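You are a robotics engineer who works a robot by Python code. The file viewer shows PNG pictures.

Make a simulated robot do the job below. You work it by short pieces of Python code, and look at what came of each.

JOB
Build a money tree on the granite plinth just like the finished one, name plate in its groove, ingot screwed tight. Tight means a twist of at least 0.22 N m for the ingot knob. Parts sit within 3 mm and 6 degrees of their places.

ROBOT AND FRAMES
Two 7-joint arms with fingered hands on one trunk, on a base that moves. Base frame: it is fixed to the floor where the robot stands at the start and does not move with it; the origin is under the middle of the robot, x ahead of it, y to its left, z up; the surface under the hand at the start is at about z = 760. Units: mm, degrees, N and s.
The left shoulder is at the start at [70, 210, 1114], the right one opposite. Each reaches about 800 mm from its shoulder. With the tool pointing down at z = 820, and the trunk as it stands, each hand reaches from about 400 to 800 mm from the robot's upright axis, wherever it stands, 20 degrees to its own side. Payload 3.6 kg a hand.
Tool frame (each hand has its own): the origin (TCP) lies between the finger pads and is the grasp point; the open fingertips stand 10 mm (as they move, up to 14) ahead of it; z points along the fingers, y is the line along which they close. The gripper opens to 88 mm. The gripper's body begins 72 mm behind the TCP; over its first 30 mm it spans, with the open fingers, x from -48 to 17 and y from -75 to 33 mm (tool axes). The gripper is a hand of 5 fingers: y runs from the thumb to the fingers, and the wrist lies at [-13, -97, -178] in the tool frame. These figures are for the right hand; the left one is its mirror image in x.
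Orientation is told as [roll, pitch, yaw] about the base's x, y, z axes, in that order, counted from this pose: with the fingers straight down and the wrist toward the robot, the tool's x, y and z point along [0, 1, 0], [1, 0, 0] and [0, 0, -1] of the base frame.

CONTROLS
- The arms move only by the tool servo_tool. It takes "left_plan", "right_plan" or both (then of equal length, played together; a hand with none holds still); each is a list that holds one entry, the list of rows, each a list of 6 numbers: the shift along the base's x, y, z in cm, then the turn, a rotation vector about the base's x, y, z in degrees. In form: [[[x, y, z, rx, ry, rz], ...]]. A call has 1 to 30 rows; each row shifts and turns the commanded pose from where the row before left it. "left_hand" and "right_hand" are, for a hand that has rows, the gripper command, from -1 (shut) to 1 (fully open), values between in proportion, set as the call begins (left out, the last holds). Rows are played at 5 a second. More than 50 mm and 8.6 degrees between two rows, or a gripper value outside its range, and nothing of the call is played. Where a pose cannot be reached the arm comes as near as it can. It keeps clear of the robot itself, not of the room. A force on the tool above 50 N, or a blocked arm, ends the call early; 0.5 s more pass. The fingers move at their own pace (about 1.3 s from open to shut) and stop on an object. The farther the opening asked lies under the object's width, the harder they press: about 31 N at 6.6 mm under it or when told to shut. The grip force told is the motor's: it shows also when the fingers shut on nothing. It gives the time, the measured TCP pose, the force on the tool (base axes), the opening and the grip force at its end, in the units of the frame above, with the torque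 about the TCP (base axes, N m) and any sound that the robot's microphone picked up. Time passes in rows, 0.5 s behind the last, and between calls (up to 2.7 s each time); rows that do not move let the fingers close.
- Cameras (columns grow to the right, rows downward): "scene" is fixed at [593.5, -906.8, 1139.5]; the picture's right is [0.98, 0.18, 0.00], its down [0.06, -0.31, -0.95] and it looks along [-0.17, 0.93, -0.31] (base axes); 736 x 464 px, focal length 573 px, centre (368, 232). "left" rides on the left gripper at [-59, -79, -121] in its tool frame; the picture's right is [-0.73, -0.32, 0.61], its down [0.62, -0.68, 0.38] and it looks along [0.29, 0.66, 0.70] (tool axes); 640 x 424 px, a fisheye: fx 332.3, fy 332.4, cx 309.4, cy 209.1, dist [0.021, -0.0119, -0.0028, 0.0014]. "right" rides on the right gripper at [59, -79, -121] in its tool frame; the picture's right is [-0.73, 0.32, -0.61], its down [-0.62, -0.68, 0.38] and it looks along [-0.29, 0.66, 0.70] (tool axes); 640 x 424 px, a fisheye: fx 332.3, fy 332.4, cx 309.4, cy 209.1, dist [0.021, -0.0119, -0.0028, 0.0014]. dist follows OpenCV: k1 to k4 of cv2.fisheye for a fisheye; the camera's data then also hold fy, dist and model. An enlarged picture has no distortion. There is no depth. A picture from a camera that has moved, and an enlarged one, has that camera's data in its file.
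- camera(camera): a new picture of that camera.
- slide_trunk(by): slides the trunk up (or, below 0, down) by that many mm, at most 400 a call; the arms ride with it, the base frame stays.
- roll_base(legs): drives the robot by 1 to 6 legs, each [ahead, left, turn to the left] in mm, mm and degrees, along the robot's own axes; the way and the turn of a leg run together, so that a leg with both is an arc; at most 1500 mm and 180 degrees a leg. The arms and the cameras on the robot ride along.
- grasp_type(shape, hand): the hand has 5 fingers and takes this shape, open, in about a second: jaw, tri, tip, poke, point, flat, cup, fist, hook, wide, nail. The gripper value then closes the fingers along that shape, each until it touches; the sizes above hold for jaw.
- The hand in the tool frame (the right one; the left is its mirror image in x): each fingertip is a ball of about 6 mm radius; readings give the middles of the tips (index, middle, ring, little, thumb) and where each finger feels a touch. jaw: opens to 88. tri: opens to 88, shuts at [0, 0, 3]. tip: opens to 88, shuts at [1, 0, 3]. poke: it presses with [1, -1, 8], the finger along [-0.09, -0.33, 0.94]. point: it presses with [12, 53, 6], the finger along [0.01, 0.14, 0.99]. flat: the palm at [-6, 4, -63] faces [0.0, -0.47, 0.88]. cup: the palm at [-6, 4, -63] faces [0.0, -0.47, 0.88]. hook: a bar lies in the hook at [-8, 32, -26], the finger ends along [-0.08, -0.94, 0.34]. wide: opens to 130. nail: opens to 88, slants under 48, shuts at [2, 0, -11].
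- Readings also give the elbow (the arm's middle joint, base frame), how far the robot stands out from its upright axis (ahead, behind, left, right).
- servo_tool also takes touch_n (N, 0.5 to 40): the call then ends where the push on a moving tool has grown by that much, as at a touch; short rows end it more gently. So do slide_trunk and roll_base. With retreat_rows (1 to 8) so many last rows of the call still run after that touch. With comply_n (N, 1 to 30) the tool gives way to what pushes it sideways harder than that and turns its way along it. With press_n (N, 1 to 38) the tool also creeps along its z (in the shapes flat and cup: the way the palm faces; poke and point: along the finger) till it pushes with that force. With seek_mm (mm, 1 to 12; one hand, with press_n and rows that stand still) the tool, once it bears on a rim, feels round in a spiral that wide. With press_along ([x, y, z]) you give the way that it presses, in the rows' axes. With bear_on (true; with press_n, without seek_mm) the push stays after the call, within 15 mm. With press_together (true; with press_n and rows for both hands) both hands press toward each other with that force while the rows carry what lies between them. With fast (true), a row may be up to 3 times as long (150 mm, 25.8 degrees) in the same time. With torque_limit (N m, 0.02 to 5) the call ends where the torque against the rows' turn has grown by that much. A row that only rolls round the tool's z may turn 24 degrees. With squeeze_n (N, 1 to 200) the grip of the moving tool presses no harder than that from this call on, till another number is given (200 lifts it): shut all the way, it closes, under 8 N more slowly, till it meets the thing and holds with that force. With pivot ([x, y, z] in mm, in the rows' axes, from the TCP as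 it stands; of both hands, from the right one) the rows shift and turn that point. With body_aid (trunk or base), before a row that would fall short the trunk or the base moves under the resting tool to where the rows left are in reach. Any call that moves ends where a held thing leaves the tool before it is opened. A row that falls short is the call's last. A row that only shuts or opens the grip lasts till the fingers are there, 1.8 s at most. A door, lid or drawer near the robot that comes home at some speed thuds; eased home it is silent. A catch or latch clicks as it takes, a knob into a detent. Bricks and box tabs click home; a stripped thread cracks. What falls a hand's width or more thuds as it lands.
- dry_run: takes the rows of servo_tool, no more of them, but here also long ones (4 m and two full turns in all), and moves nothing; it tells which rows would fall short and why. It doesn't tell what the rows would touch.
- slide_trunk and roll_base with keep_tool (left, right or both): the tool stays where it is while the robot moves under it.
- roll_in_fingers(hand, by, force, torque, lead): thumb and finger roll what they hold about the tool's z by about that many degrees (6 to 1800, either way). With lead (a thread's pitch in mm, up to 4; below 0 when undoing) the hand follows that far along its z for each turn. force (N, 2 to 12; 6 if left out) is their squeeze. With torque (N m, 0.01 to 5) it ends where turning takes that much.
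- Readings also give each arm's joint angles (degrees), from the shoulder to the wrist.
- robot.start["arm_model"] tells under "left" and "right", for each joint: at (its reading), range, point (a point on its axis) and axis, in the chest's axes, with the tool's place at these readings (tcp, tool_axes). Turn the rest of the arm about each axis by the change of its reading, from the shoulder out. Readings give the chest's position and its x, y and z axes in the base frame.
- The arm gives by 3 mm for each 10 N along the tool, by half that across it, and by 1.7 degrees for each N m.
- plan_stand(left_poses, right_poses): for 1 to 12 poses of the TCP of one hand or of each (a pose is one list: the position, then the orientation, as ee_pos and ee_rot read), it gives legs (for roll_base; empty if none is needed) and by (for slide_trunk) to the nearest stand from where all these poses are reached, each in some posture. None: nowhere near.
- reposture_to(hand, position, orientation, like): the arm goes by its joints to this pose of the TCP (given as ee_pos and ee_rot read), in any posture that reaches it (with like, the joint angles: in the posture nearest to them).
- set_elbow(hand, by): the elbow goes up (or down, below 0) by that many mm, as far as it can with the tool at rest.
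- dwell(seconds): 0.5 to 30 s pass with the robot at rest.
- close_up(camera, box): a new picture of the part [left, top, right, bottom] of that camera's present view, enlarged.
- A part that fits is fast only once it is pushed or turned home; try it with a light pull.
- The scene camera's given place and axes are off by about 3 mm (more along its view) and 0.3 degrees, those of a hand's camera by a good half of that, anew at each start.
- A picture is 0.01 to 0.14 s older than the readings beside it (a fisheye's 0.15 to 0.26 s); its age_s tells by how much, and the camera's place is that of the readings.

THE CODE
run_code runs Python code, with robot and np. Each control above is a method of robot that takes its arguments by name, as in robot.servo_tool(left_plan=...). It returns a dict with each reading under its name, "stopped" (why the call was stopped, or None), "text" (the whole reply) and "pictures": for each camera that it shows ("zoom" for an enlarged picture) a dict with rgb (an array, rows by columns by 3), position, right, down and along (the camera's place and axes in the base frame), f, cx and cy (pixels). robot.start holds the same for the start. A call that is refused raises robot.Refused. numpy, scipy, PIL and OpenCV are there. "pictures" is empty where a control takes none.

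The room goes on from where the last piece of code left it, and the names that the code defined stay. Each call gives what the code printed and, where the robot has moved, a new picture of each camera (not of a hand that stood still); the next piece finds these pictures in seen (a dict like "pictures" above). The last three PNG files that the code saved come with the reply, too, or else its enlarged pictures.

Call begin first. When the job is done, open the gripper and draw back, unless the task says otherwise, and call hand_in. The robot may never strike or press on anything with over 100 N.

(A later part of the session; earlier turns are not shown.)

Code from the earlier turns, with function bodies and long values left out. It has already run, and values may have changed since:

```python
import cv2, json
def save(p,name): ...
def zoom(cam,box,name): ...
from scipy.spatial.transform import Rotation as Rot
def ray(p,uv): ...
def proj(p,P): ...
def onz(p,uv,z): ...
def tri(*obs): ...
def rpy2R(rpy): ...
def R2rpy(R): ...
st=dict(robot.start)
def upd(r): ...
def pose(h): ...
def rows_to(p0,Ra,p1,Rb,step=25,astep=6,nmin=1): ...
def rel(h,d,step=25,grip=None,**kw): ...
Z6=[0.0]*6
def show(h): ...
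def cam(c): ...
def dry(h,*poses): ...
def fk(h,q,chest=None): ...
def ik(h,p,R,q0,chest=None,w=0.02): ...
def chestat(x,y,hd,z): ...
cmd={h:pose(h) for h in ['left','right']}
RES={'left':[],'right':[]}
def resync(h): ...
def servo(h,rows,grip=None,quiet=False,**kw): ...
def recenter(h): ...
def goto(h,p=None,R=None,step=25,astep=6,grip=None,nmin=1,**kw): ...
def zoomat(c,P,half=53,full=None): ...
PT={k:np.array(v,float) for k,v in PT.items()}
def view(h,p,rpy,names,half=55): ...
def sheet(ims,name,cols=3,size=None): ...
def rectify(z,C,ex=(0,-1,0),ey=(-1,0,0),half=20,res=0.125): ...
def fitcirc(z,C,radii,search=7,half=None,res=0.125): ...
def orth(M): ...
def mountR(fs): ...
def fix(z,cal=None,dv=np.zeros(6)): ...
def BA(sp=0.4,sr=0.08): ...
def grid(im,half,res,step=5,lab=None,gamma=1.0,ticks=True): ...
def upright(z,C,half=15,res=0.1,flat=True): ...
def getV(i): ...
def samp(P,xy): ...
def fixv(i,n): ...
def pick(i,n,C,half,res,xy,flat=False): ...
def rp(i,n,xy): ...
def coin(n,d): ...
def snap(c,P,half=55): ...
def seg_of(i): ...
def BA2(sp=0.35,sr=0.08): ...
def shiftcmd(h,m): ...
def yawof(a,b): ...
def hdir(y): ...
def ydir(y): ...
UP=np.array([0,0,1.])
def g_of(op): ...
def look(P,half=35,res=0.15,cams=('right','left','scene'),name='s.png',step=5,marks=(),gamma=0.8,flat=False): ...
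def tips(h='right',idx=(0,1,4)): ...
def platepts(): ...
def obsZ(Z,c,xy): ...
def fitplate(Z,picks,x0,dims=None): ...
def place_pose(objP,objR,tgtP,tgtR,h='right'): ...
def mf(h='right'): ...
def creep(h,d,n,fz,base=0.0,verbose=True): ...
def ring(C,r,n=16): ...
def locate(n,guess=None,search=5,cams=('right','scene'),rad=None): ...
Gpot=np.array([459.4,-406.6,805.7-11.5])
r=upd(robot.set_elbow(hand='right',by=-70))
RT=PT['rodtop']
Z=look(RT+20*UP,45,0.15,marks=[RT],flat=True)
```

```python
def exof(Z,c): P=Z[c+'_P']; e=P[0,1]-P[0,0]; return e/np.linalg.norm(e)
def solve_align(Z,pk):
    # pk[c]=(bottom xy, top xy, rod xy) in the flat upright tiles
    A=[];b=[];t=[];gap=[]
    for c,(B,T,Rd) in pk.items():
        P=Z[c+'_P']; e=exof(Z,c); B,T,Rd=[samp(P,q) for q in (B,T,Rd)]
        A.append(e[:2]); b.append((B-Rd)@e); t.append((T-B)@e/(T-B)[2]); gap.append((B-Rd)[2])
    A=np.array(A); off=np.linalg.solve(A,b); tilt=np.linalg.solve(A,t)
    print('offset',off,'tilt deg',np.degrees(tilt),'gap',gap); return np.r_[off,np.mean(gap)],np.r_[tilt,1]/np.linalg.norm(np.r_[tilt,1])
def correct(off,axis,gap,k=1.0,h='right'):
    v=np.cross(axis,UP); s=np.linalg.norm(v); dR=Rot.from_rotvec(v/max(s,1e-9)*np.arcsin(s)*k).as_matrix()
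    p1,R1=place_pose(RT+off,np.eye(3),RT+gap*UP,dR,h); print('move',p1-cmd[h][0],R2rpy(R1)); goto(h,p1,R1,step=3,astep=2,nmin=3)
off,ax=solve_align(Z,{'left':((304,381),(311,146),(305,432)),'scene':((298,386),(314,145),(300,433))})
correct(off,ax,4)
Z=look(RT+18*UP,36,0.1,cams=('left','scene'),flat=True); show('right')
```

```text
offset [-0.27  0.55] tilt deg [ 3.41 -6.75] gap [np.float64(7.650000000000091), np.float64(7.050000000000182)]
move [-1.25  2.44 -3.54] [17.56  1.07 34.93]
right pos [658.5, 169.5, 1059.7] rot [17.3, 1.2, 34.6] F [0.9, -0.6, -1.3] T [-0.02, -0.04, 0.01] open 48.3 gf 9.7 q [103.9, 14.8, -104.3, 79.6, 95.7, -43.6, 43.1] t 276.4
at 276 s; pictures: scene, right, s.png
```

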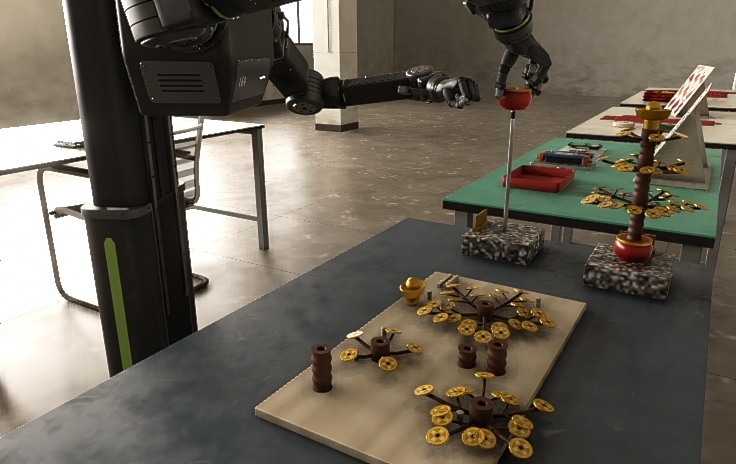

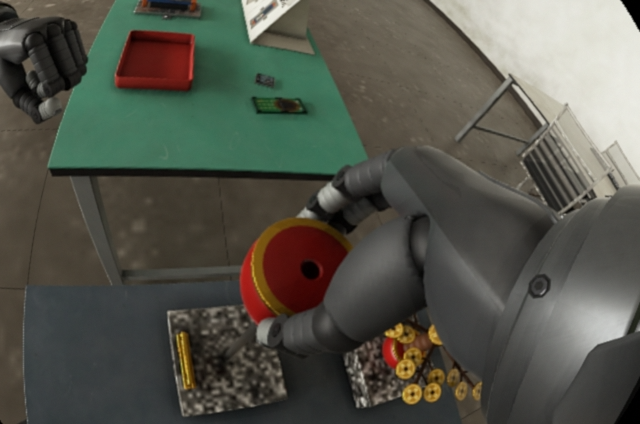

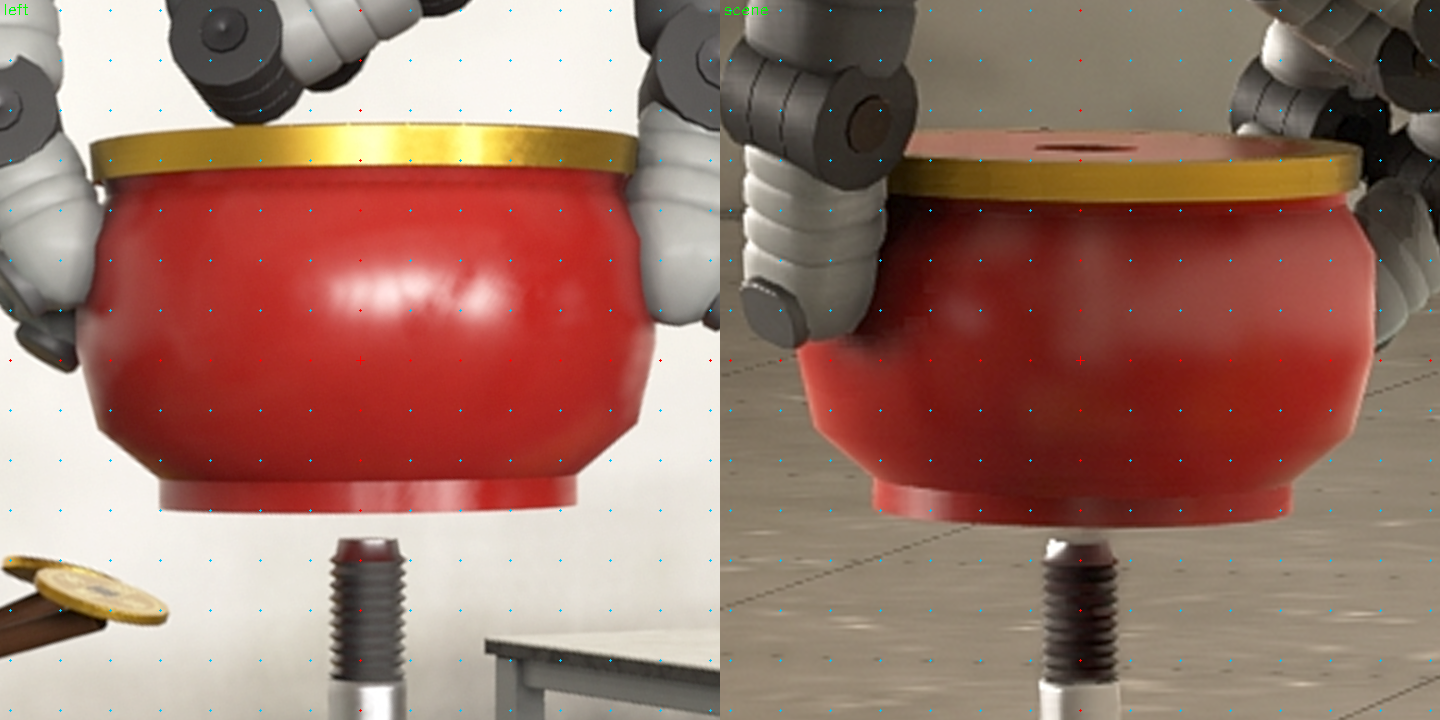

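```python
def rodpath(L=210,name='s.png'):
    ims=[]
    for c in ['right','left','scene']:
        f=cam(c); f['cam']=c
        if c!='scene': f['cmd']=cmd[c]
        if c!='right': f=zoomat(c,RT+100*UP,120 if c=='left' else 70,f)
        zf=fix(f); o=np.clip(255*(zf['rgb']/255.)**0.6,0,255).astype(np.uint8).copy()
        d=RT-zf['position']; e=np.cross(d,UP); e/=np.linalg.norm(e)
        for s in np.arange(0,L+30,5):
            for k in (-4,4):
                u=proj(zf,RT+s*UP+k*e)
                if np.all(np.abs(u)<2000): cv2.circle(o,(int(u[0]),int(u[1])),1,(0,255,0) if s%50 else (255,0,0),-1)
        ims.append(o)
    sheet(ims,name,cols=3)
rodpath()
```

```text
at 276 s; pictures: none, as the robot has not moved
```

View /workdir/runs/start0/s.png

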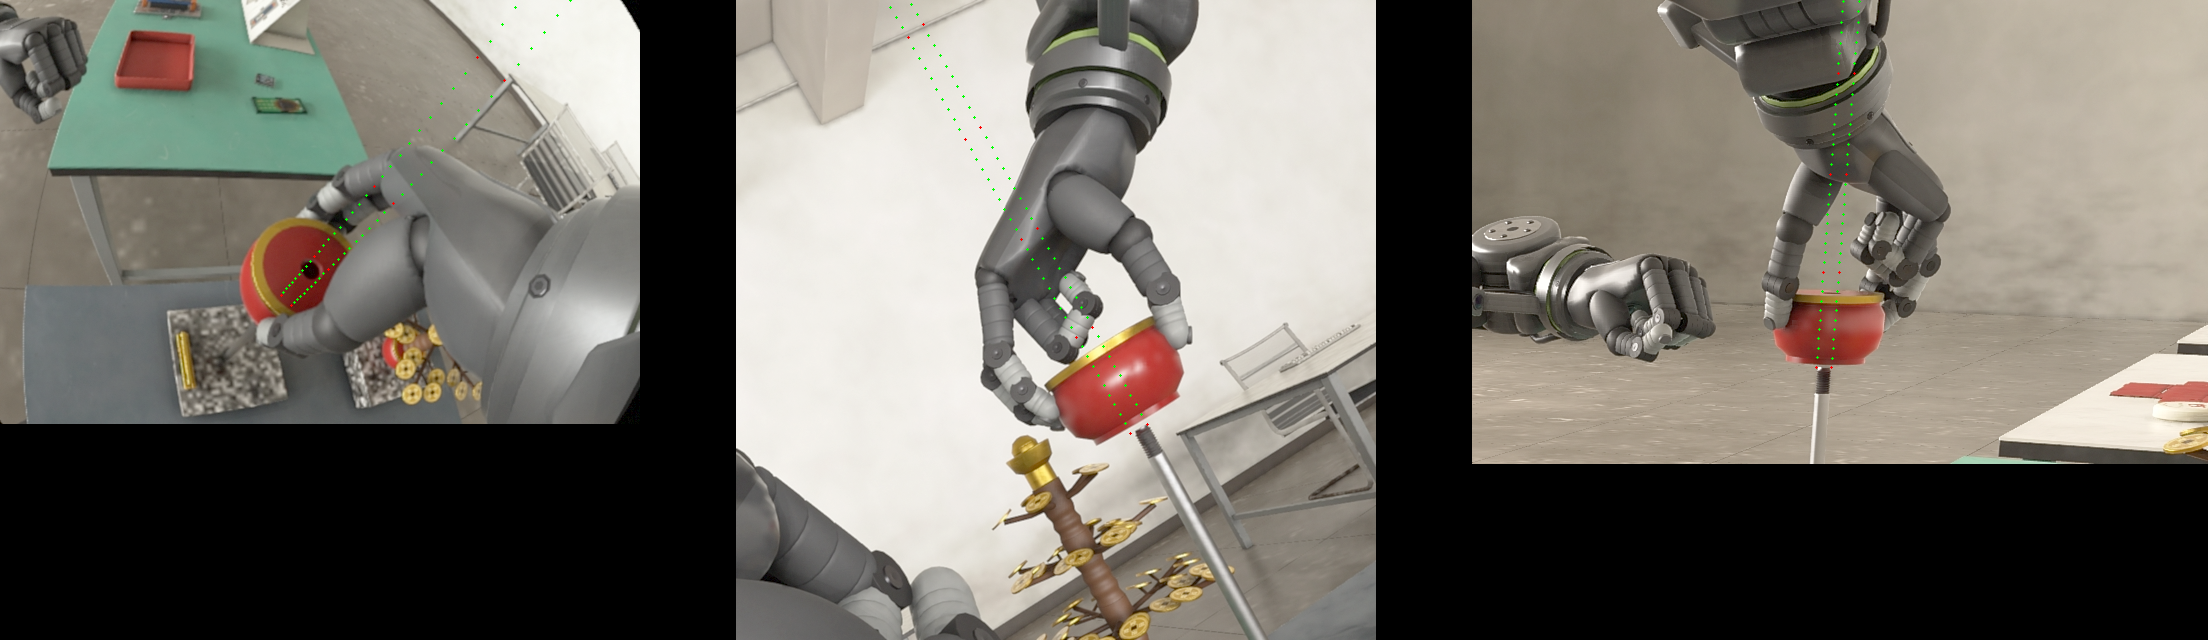

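```python
r=rel('right',[0,0,-12],step=1.5,touch_n=2.0); upd(robot.dwell(seconds=0.6)); print(cmd['right'][0],mf())
if not r['stopped']:
    r=rel('right',[0,0,-36],step=3,touch_n=2.5); upd(robot.dwell(seconds=0.6)); print(cmd['right'][0],mf(),st['right_wrist_torque'])
show('right')
Z=look(RT-10*UP,50,0.2,flat=True,step=10)
```

```text
[ 658.57  169.95 1047.  ] [-0.09  0.06 -1.71]
[ 658.57  169.95 1011.  ] [-0.07 -0.02 -1.67] [0.01, 0.0, 0.01]
right pos [657.6, 169.6, 1011.0] rot [17.3, 1.2, 34.6] F [-0.3, 0.1, -2.7] T [0.01, 0.0, 0.01] open 47.9 gf 10.2 q [99.7, 14.1, -108.0, 80.0, 90.8, -38.3, 45.8] t 282.5
at 283 s; pictures: scene, right, s.png
```

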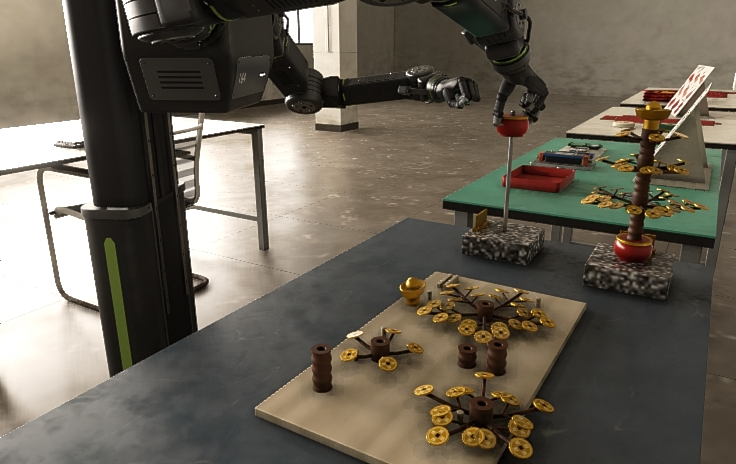

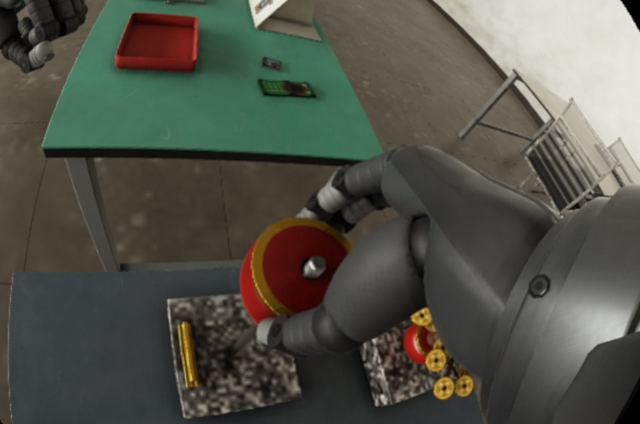

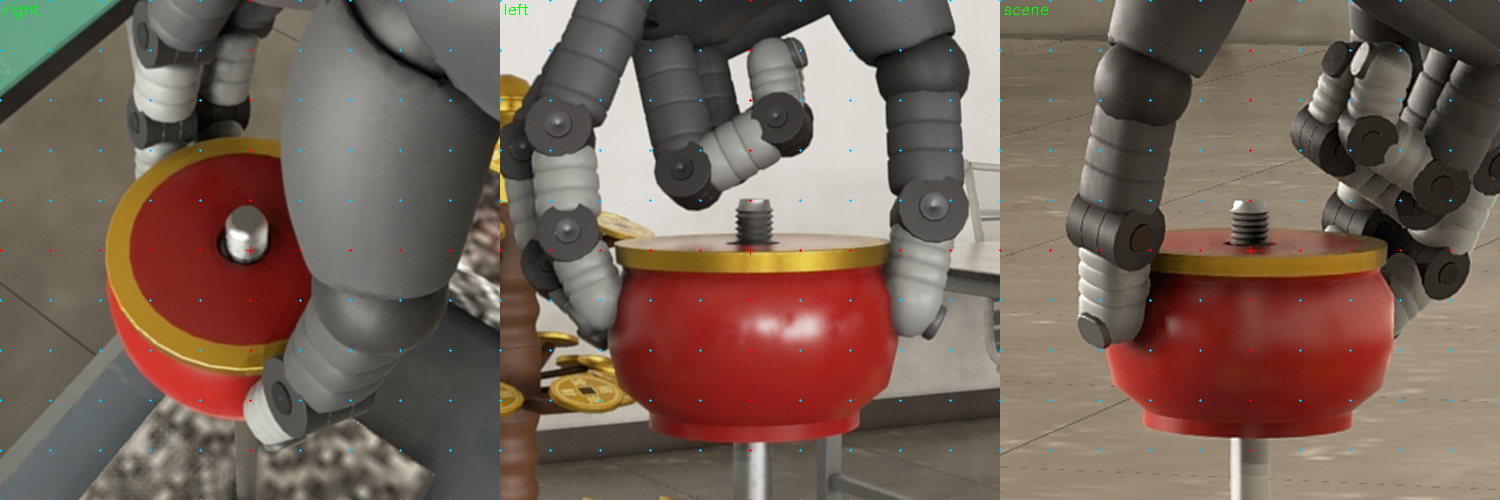

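```python
r=rel('right',[0,0,-38],step=4,touch_n=2.5); upd(robot.dwell(seconds=0.6)); print(cmd['right'][0],mf(),st['right_wrist_torque'])
Z=look(RT,40,0.2,flat=True,step=10,name='s2.png',gamma=0.6)
if not r['stopped']:
    r=rel('right',[0,0,-24],step=1.5,touch_n=2.0); upd(robot.dwell(seconds=0.6)); print(cmd['right'][0],mf(),st['right_wrist_torque'])
Z=look(RT-10*UP,40,0.2,flat=True,step=10,gamma=0.6)
```

```text
[658.57 169.95 973.  ] [ 0.08  0.53 -1.99] [0.05, 0.0, 0.01]
[658.57 169.95 949.  ] [ 0.33 -0.29 -1.79] [0.02, -0.05, 0.0]
at 291 s; pictures: scene, right, s2.png, s.png
```

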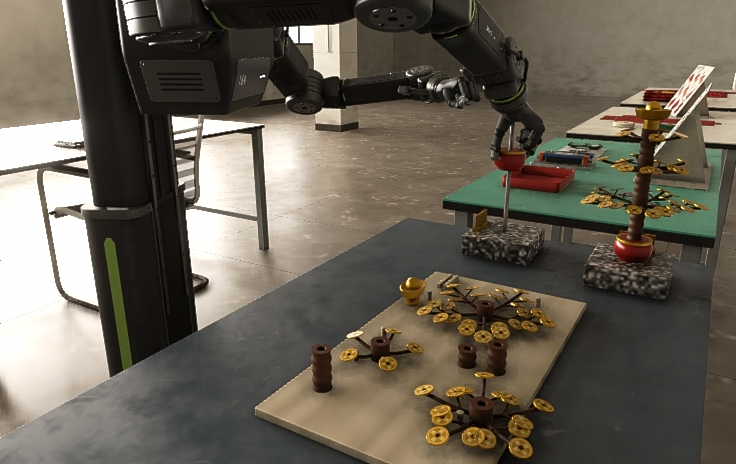

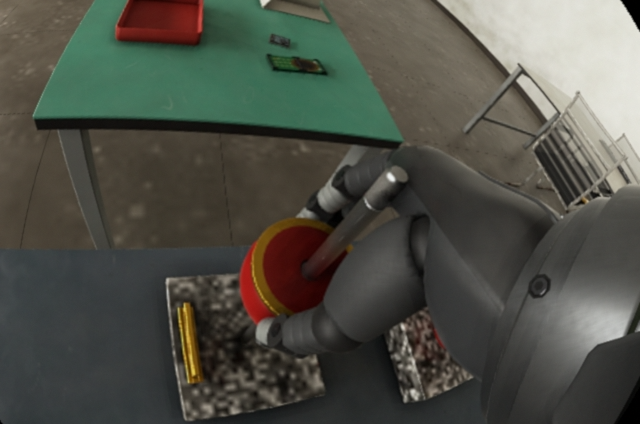

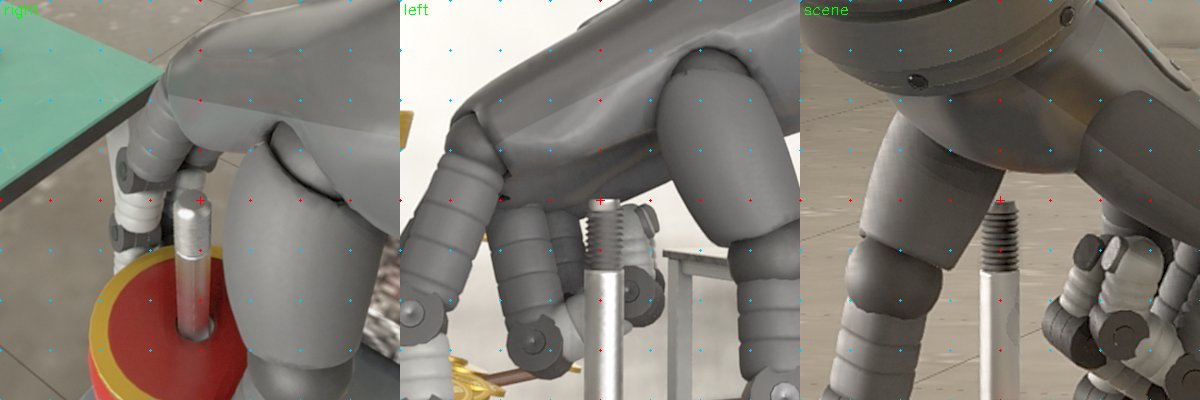

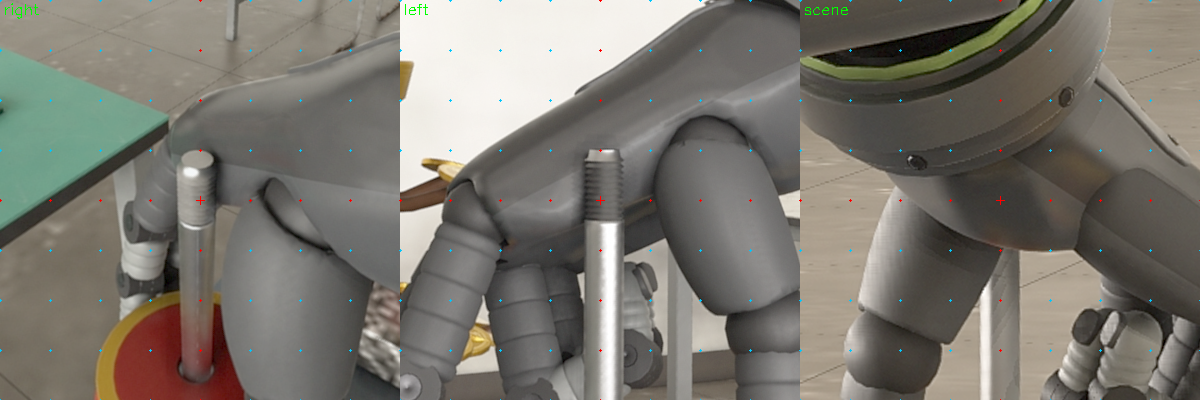

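```python
r=rel('right',[0,0,-60],step=4,touch_n=2.5); upd(robot.dwell(seconds=0.6)); print(cmd['right'][0],mf(),st['right_joint angles'])
if not r['stopped']:
    r=rel('right',[0,0,-57],step=4,touch_n=2.5); upd(robot.dwell(seconds=0.6)); print(cmd['right'][0],mf(),st['right_joint angles'])
if not r['stopped']: creep('right',[0,0,-1.2],9,0.5)
RB=np.array([RT[0],RT[1],800.3])
Z=look(RB+20*UP,60,0.2,flat=True,step=10,gamma=0.7)
```

```text
[658.57 169.95 889.  ] [ 0.13  0.37 -1.7 ] [88.2, 10.4, -114.4, 73.3, 81.6, -27.6, 48.5]
[658.57 169.95 832.  ] [ 0.09  0.58 -1.19] [81.1, 7.6, -116.0, 65.9, 80.0, -23.0, 46.0]
0 [658.57 169.95 830.8 ] [-1.49  0.62 -1.35] [-0.01, 0.01, -0.01]
1 [658.57 169.95 829.6 ] [-0.36  0.61 -1.27] [0.03, -0.02, 0.02]
2 [658.57 169.95 828.4 ] [-0.92  0.42 -1.11] [0.0, 0.0, 0.02]
3 [658.57 169.95 827.2 ] [-0.59  0.53 -1.3 ] [0.03, 0.0, -0.01]
4 [658.57 169.95 826.  ] [-0.73  0.63  1.25] [0.03, -0.05, 0.0]
at 306 s; pictures: scene, right, s.png
```

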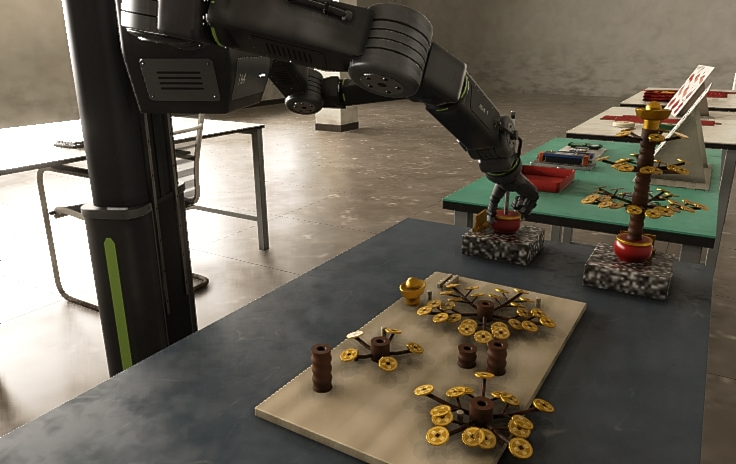

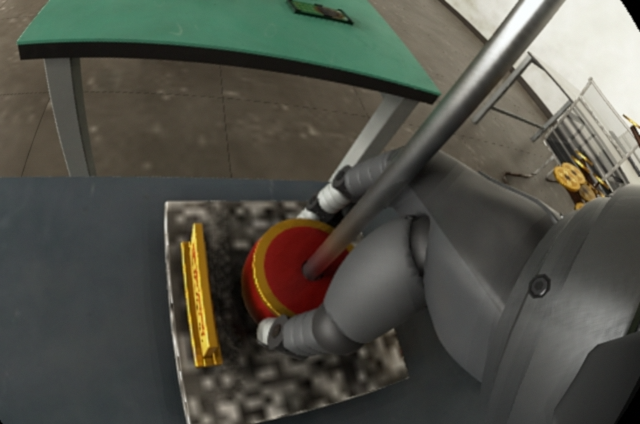

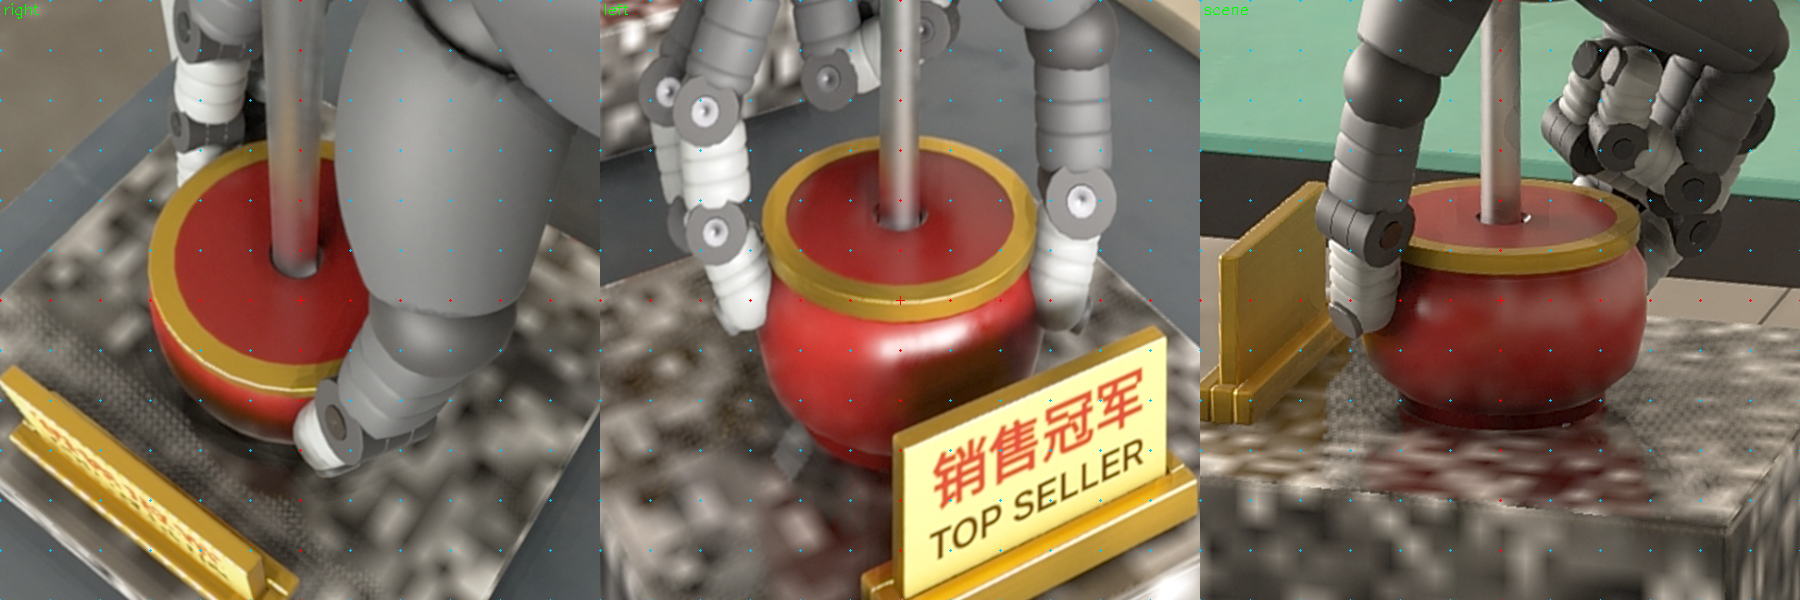

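```python
rel('right',[0,0,0.7]); servo('right',[Z6]*4,grip=g_of(68)); show('right')
H=hdir(35)
rel('right',30*UP-8*H,step=5,touch_n=3); rel('right',30*UP-60*H,step=12,touch_n=3); show('right')
goto('right',[600,-60,950],rpy2R([25,0,10]),step=20)
upd(robot.grasp_type(shape='tip',hand='right')); servo('right',[Z6],grip=g_of(38))
z=snap('scene',PT['long']-25*UP,39); im,PP,ex=upright(z,PT['long']-25*UP,35,0.1,flat=True); a=grid(im,35,0.1,5,gamma=0.6)
z=snap('scene',PT['mid']-20*UP-[17,0,0],39); im,PP,ex=upright(z,PT['mid']-20*UP-[17,0,0],35,0.1,flat=True); b=grid(im,35,0.1,5,gamma=0.6)
sheet([a,b],'s.png',cols=2)
for yaw in [-20,-10,0]:
    print(yaw,dry('right',(PT['long']+80*UP,rpy2R([25,0,yaw])),(PT['long']-10*UP,rpy2R([25,0,yaw])))['text'][:200]); print(ik('right',PT['long']-10*UP,rpy2R([25,0,yaw]),np.array(st['right_joint angles'])))
```

```text
right pos [657.8, 169.5, 827.3] rot [17.3, 1.2, 34.6] F [-0.2, 0.9, -0.3] T [-0.05, -0.03, 0.01] open 67.1 gf 0.2 q [80.4, 7.4, -115.9, 65.2, 80.0, -22.8, 45.5] t 308.3
right pos [696.6, 113.5, 887.0] rot [17.3, 1.3, 34.7] F [1.2, -0.7, 0.2] T [-0.02, 0.01, -0.01] open 67.1 gf 0.0 q [84.7, 16.7, -109.4, 68.2, 93.0, -29.3, 28.1] t 313.4
-20 every row is in reach
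right fingertips at the last pose, as now bent (base frame): [[460.0, -371.0, 808.0], [425.0, -384.0, 844.0], [417.0, -398.0, 843.0], [413.0, -407.0, 845.0], [413.0, -354.0, 808.
(array([  78.58,  104.77, -133.31,  116.  ,  -31.67,  -12.67,  145.21]), np.float64(0.00805364896152303), array([ 91.42,  42.23,  13.69,  28.  , 132.33,  68.33,  26.79]))
-10 every row is in reach
right fingertips at the last pose, as now bent (base frame): [[461.0, -366.0, 808.0], [429.0, -386.0, 843.0], [424.0, -400.0, 843.0], [421.0, -411.0, 845.0], [412.0, -358.0, 808.
(array([  87.26,  106.38, -137.75,  111.69,   18.1 ,   -0.42,   87.03]), np.float64(0.007285794435948153), array([ 82.74,  40.62,   9.25,  32.31, 145.9 ,  80.58,  84.97]))
0 every row is in reach
right fingertips at the last pose, as now bent (base frame): [[461.0, -362.0, 808.0], [433.0, -387.0, 843.0], [430.0, -402.0, 843.0], [429.0, -413.0, 845.0], [411.0, -363.0, 808.
(array([ 18.68,  99.16, -80.07, 107.14,  55.98,  15.01,  52.57]), np.float64(0.0019319574780076924), array([ 84.68,  47.84,  66.93,  36.86, 108.02,  65.99, 119.43]))
at 319 s; pictures: scene, right, s.png
```

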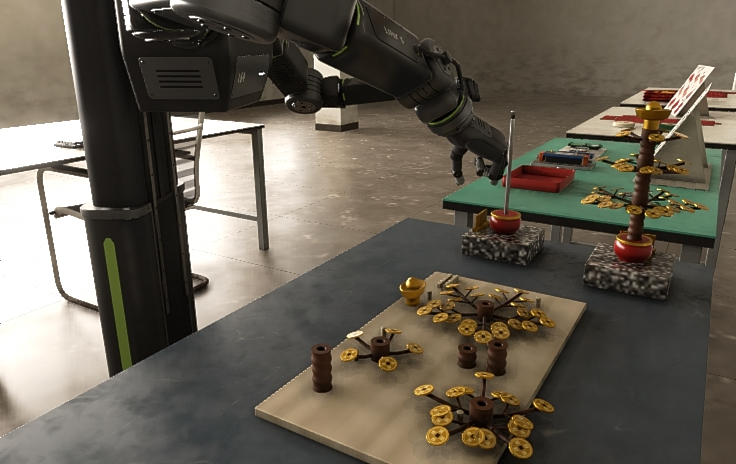

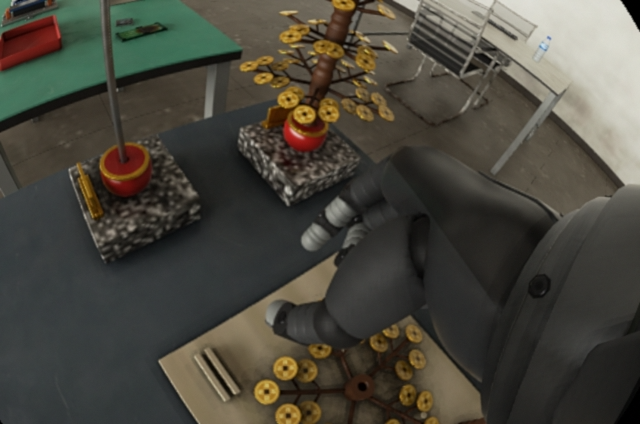

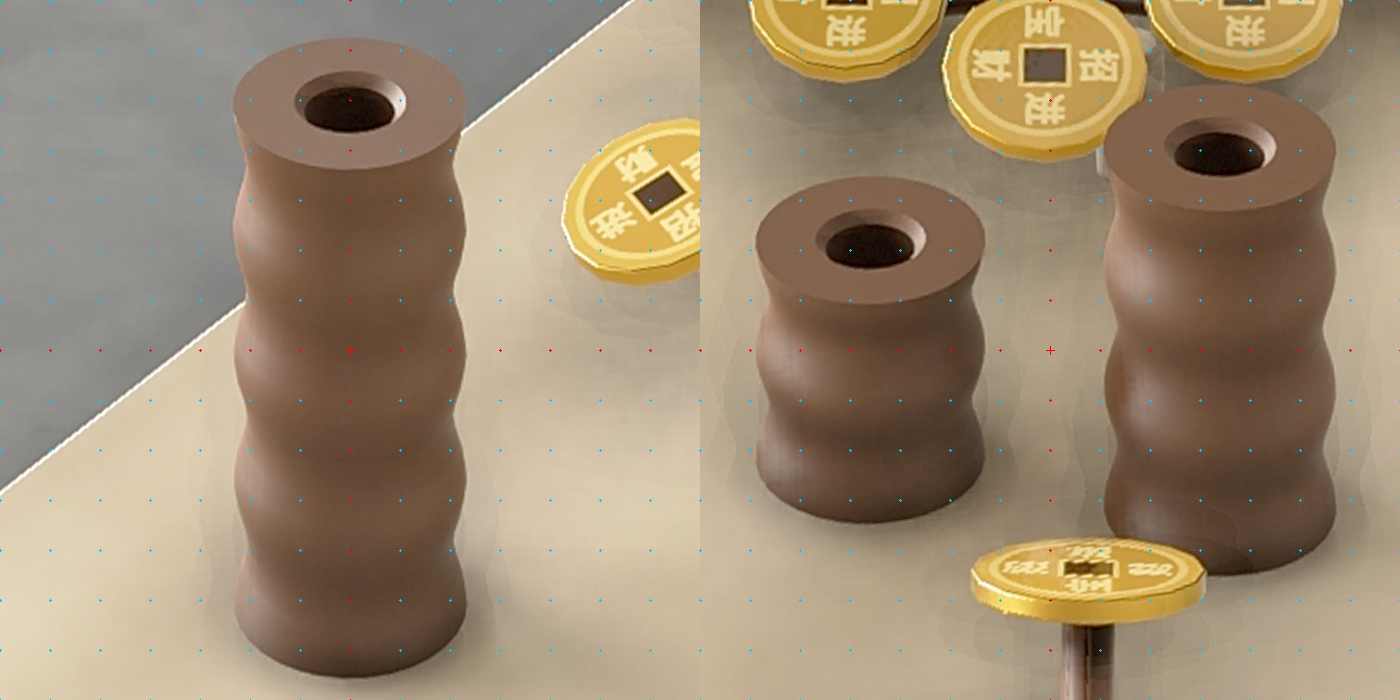

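```python
Yl=15
print(dry('right',(PT['long']+100*UP,rpy2R([25,0,Yl])),(PT['long']-4*UP,rpy2R([25,0,Yl])))['text'][:200])
goto('right',PT['long']+110*UP,rpy2R([25,0,Yl]),step=18); show('right'); print(st['right_elbow'],st['chest position'])
goto('right',PT['long']+22*UP,step=8,touch_n=3); show('right'); print(st['right_elbow'],cmd['right'][0])
upd(robot.dwell(seconds=0.5)); ob,ims=locate('long',None,6,cams=('right',)); sheet(ims,'s2.png')
Z=look(PT['long']+8*UP,35,0.14,cams=('right','scene'),marks=ring(PT['long'],11.5)+tips(idx=(0,4)),step=100); print(st['right_fingertips'])
```

```text
every row is in reach
right fingertips at the last pose, as now bent (base frame): [[460.0, -356.0, 814.0], [439.0, -387.0, 850.0], [440.0, -402.0, 849.0], [442.0, -413.0, 851.0], [412.0, -369.0, 814.
right pos [435.0, -364.4, 930.2] rot [25.3, 0.3, 14.7] F [-0.7, 0.1, -0.8] T [-0.05, 0.0, 0.01] open 38.7 gf 0.0 q [100.1, 118.8, -116.2, 114.6, 116.0, -47.5, -21.7] t 324.0
[82.2, -461.5, 1165.4] [90.6, 32.1, 1195.7]
right pos [434.2, -364.4, 842.4] rot [25.3, 0.2, 14.7] F [-0.1, -0.4, 0.2] T [0.0, 0.02, -0.02] open 38.7 gf 0.1 q [106.0, 112.9, -137.3, 106.0, 122.7, -35.2, -36.0] t 328.0
[110.5, -466.1, 1147.7] [ 436.33 -364.34  841.67]
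long right [ 437.46 -364.39  819.67] d [ 1.12 -0.05  0.  ] 2.06
[[-0.4, 24.1, 2.9], [-6.7, -2.8, -40.5], [-21.2, -6.1, -46.2], [-30.2, -6.5, -51.8], [0.1, -26.7, 2.3]]
at 329 s; pictures: scene, right, s2.png, s.png
```

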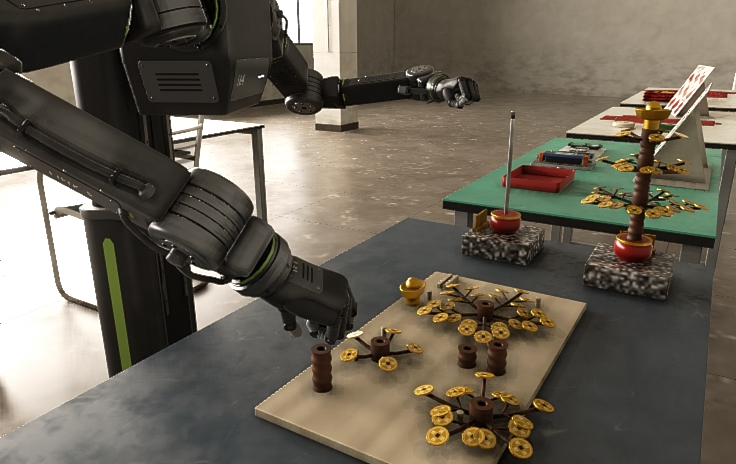

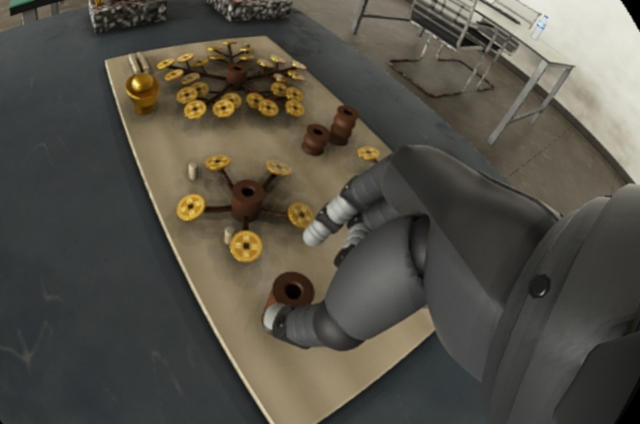

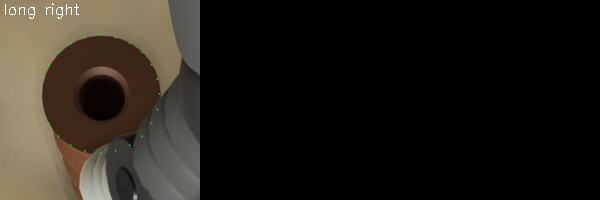

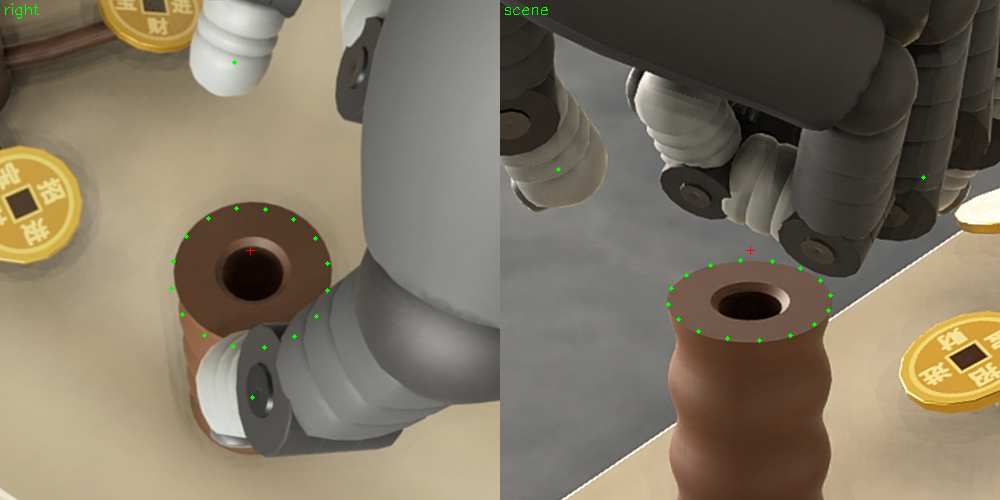

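```python
def gpose(top,yaw,depth,th=25):
    return np.array(top,float)-2.7*np.sin(np.radians(th))*hdir(yaw)+0.8*ydir(yaw)-(depth-2.7*np.cos(np.radians(th)))*UP
top=onz(*ob[0],PT['long'][2]); G=gpose(top,Yl,6.8)
goto('right',[G[0],G[1],cmd['right'][0][2]-5],step=4)
r=goto('right',G,step=3,touch_n=2.0); show('right')
if not r['stopped']:
    servo('right',[Z6]*8,grip=-1,squeeze_n=8); show('right'); print(st['right_fingertips'],st.get('right_touch'))
Z=look(PT['long']-15*UP,40,0.16,cams=('right','scene'),marks=ring(PT['long'],11.5)+tips(idx=(0,4)),step=100); print(mf())
```

```text
right pos [438.5, -364.7, 815.6] rot [25.3, 0.2, 14.7] F [-0.3, 0.1, 1.2] T [-0.01, 0.03, 0.0] open 38.7 gf 0.1 q [111.9, 110.4, -147.0, 101.9, 127.0, -32.3, -41.7] t 332.0
right pos [438.0, -365.1, 815.9] rot [25.3, 0.2, 14.7] F [-0.1, 0.5, 0.2] T [-0.01, 0.0, 0.0] open 17.6 gf 8.2 q [111.8, 110.5, -146.8, 101.9, 126.9, -32.3, -41.7] t 334.6
[[0.0, 13.1, 3.6], [-7.5, -3.1, -48.6], [-20.5, -6.4, -54.6], [-30.4, -6.7, -57.7], [-0.4, -14.8, 2.1]] [[1.3, 9.4, 2.7], None, None, None, [-0.3, -11.3, 2.1]]
[ 0.25  0.24 -0.25]
at 335 s; pictures: scene, right, s.png
```

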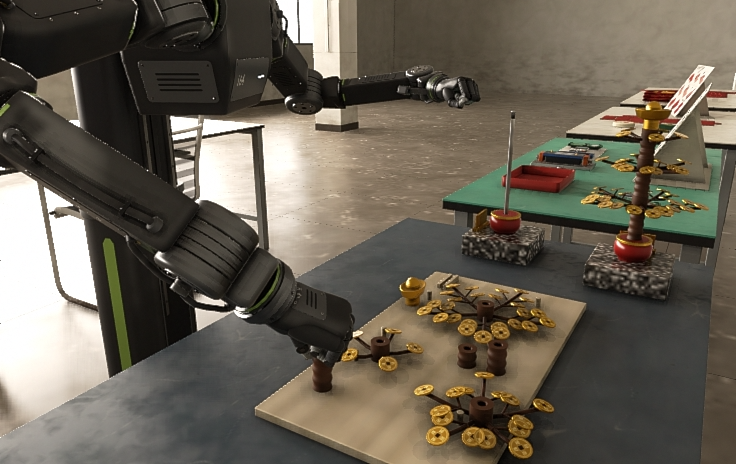

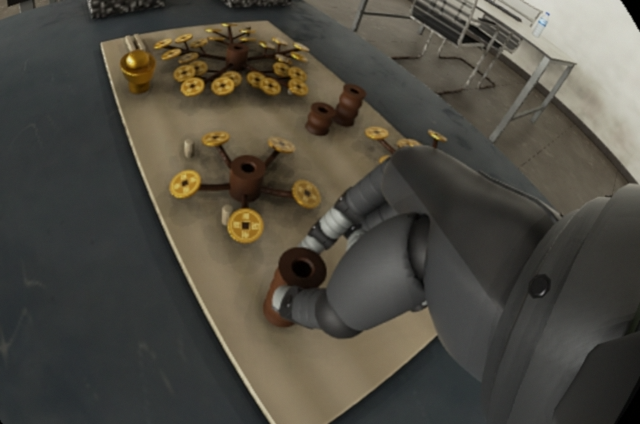

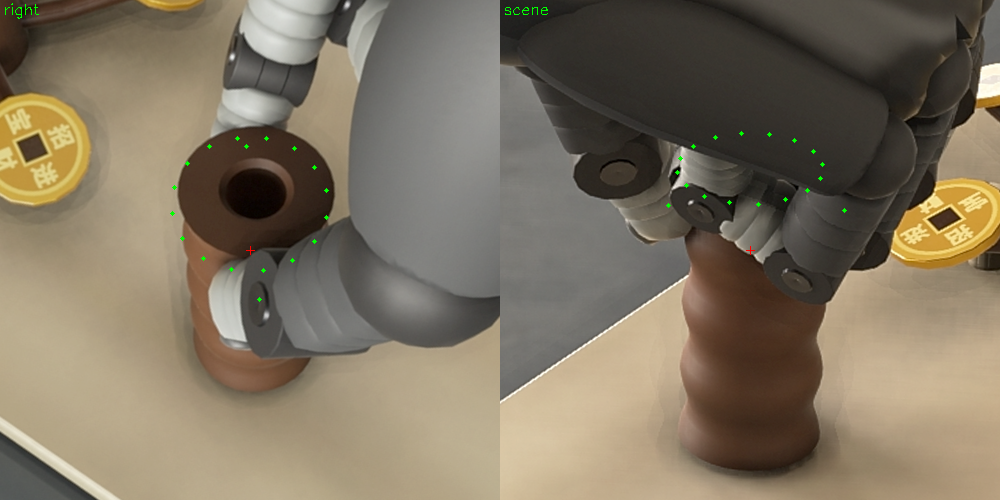

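```python
rel('right',[0,0,20],step=4); upd(robot.dwell(seconds=0.6)); print(mf(),st['right_fingertips'])
rel('right',[0,0,100],step=14)
goto('right',[520,-280,1105],rpy2R([25,0,20]),step=20)
Yr=25; G=gpose(RT+(50+8)*UP,Yr,6.8)
goto('right',G+20*UP,rpy2R([25,0,Yr]),step=20); goto('right',G,step=5,touch_n=2.0); show('right')
Z=look(RT+28*UP,40,0.11,cams=('left','scene'),flat=True); print(mf(),st['right_fingertips'])
```

```text
[ 0.01 -0.12 -0.38] [[0.0, 13.1, 3.6], [-7.4, -2.3, -47.5], [-20.6, -5.2, -54.8], [-30.6, -5.6, -59.2], [-0.4, -14.8, 2.1]]
right pos [659.5, 167.3, 1082.8] rot [24.9, 0.2, 25.0] F [-0.8, -0.5, -0.7] T [0.01, 0.0, 0.0] open 18.5 gf 7.8 q [98.6, 19.3, -95.0, 85.0, 83.1, -47.1, 59.9] t 350.0
[0.53 0.29 0.04] [[0.0, 13.1, 3.6], [-7.4, -2.3, -47.5], [-21.2, -4.5, -54.8], [-30.8, -3.5, -59.0], [1.5, -14.3, 1.9]]
at 351 s; pictures: scene, right, s.png
```

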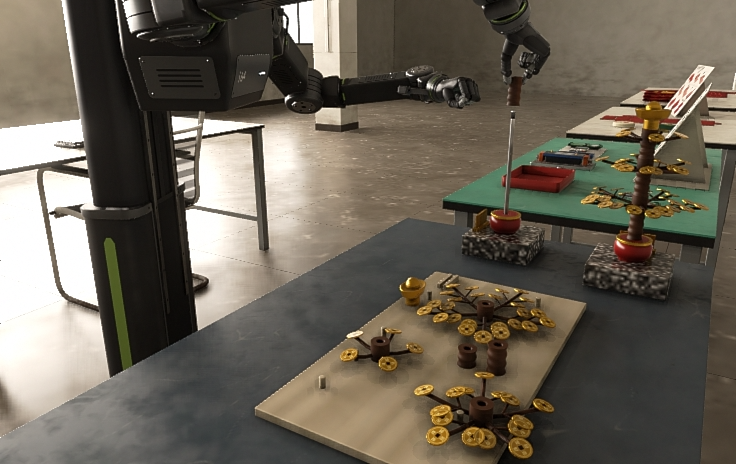

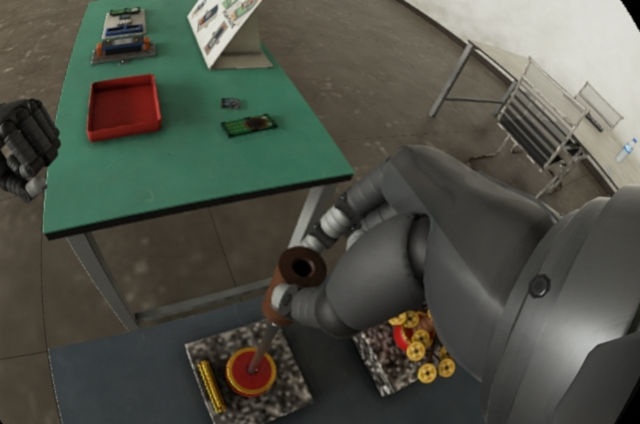

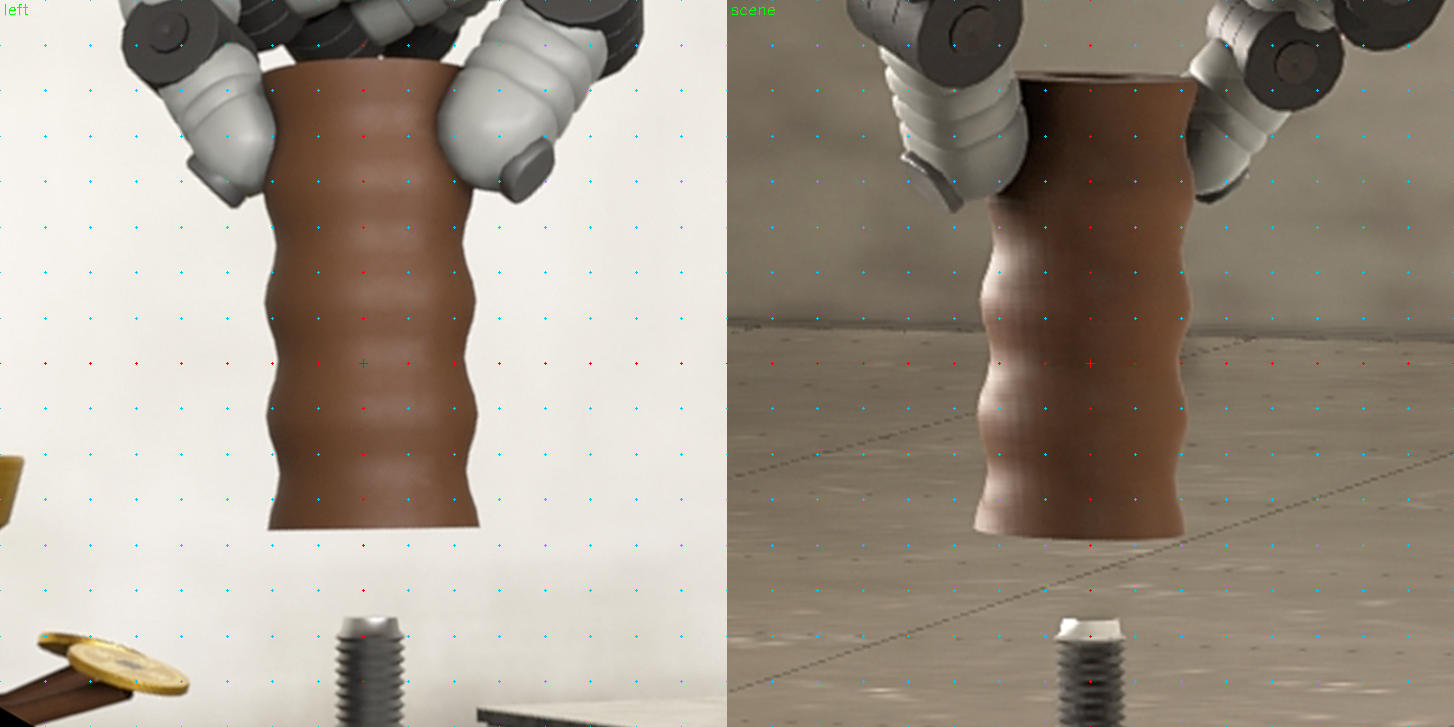

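```python
off,ax=solve_align(Z,{'left':((374,527),(370.5,300),(370,618)),'scene':((352.5,531),(359.5,300),(364,619))})
correct(off,ax,3.5)
Z=look(RT+18*UP,30,0.1,cams=('left','scene'),flat=True); show('right')
```

```text
offset [-1.22  0.78] tilt deg [ 1.7  -0.66] gap [np.float64(10.009999999999991), np.float64(9.680000000000064)]
move [-0.08 -0.27 -6.28] [23.68 -1.26 25.01]
right pos [657.9, 166.8, 1077.7] rot [23.9, -1.2, 25.0] F [0.4, -0.3, -0.5] T [0.01, -0.02, -0.02] open 18.5 gf 7.8 q [98.5, 19.5, -95.8, 86.3, 80.2, -46.3, 61.6] t 352.1
at 352 s; pictures: scene, right, s.png
```

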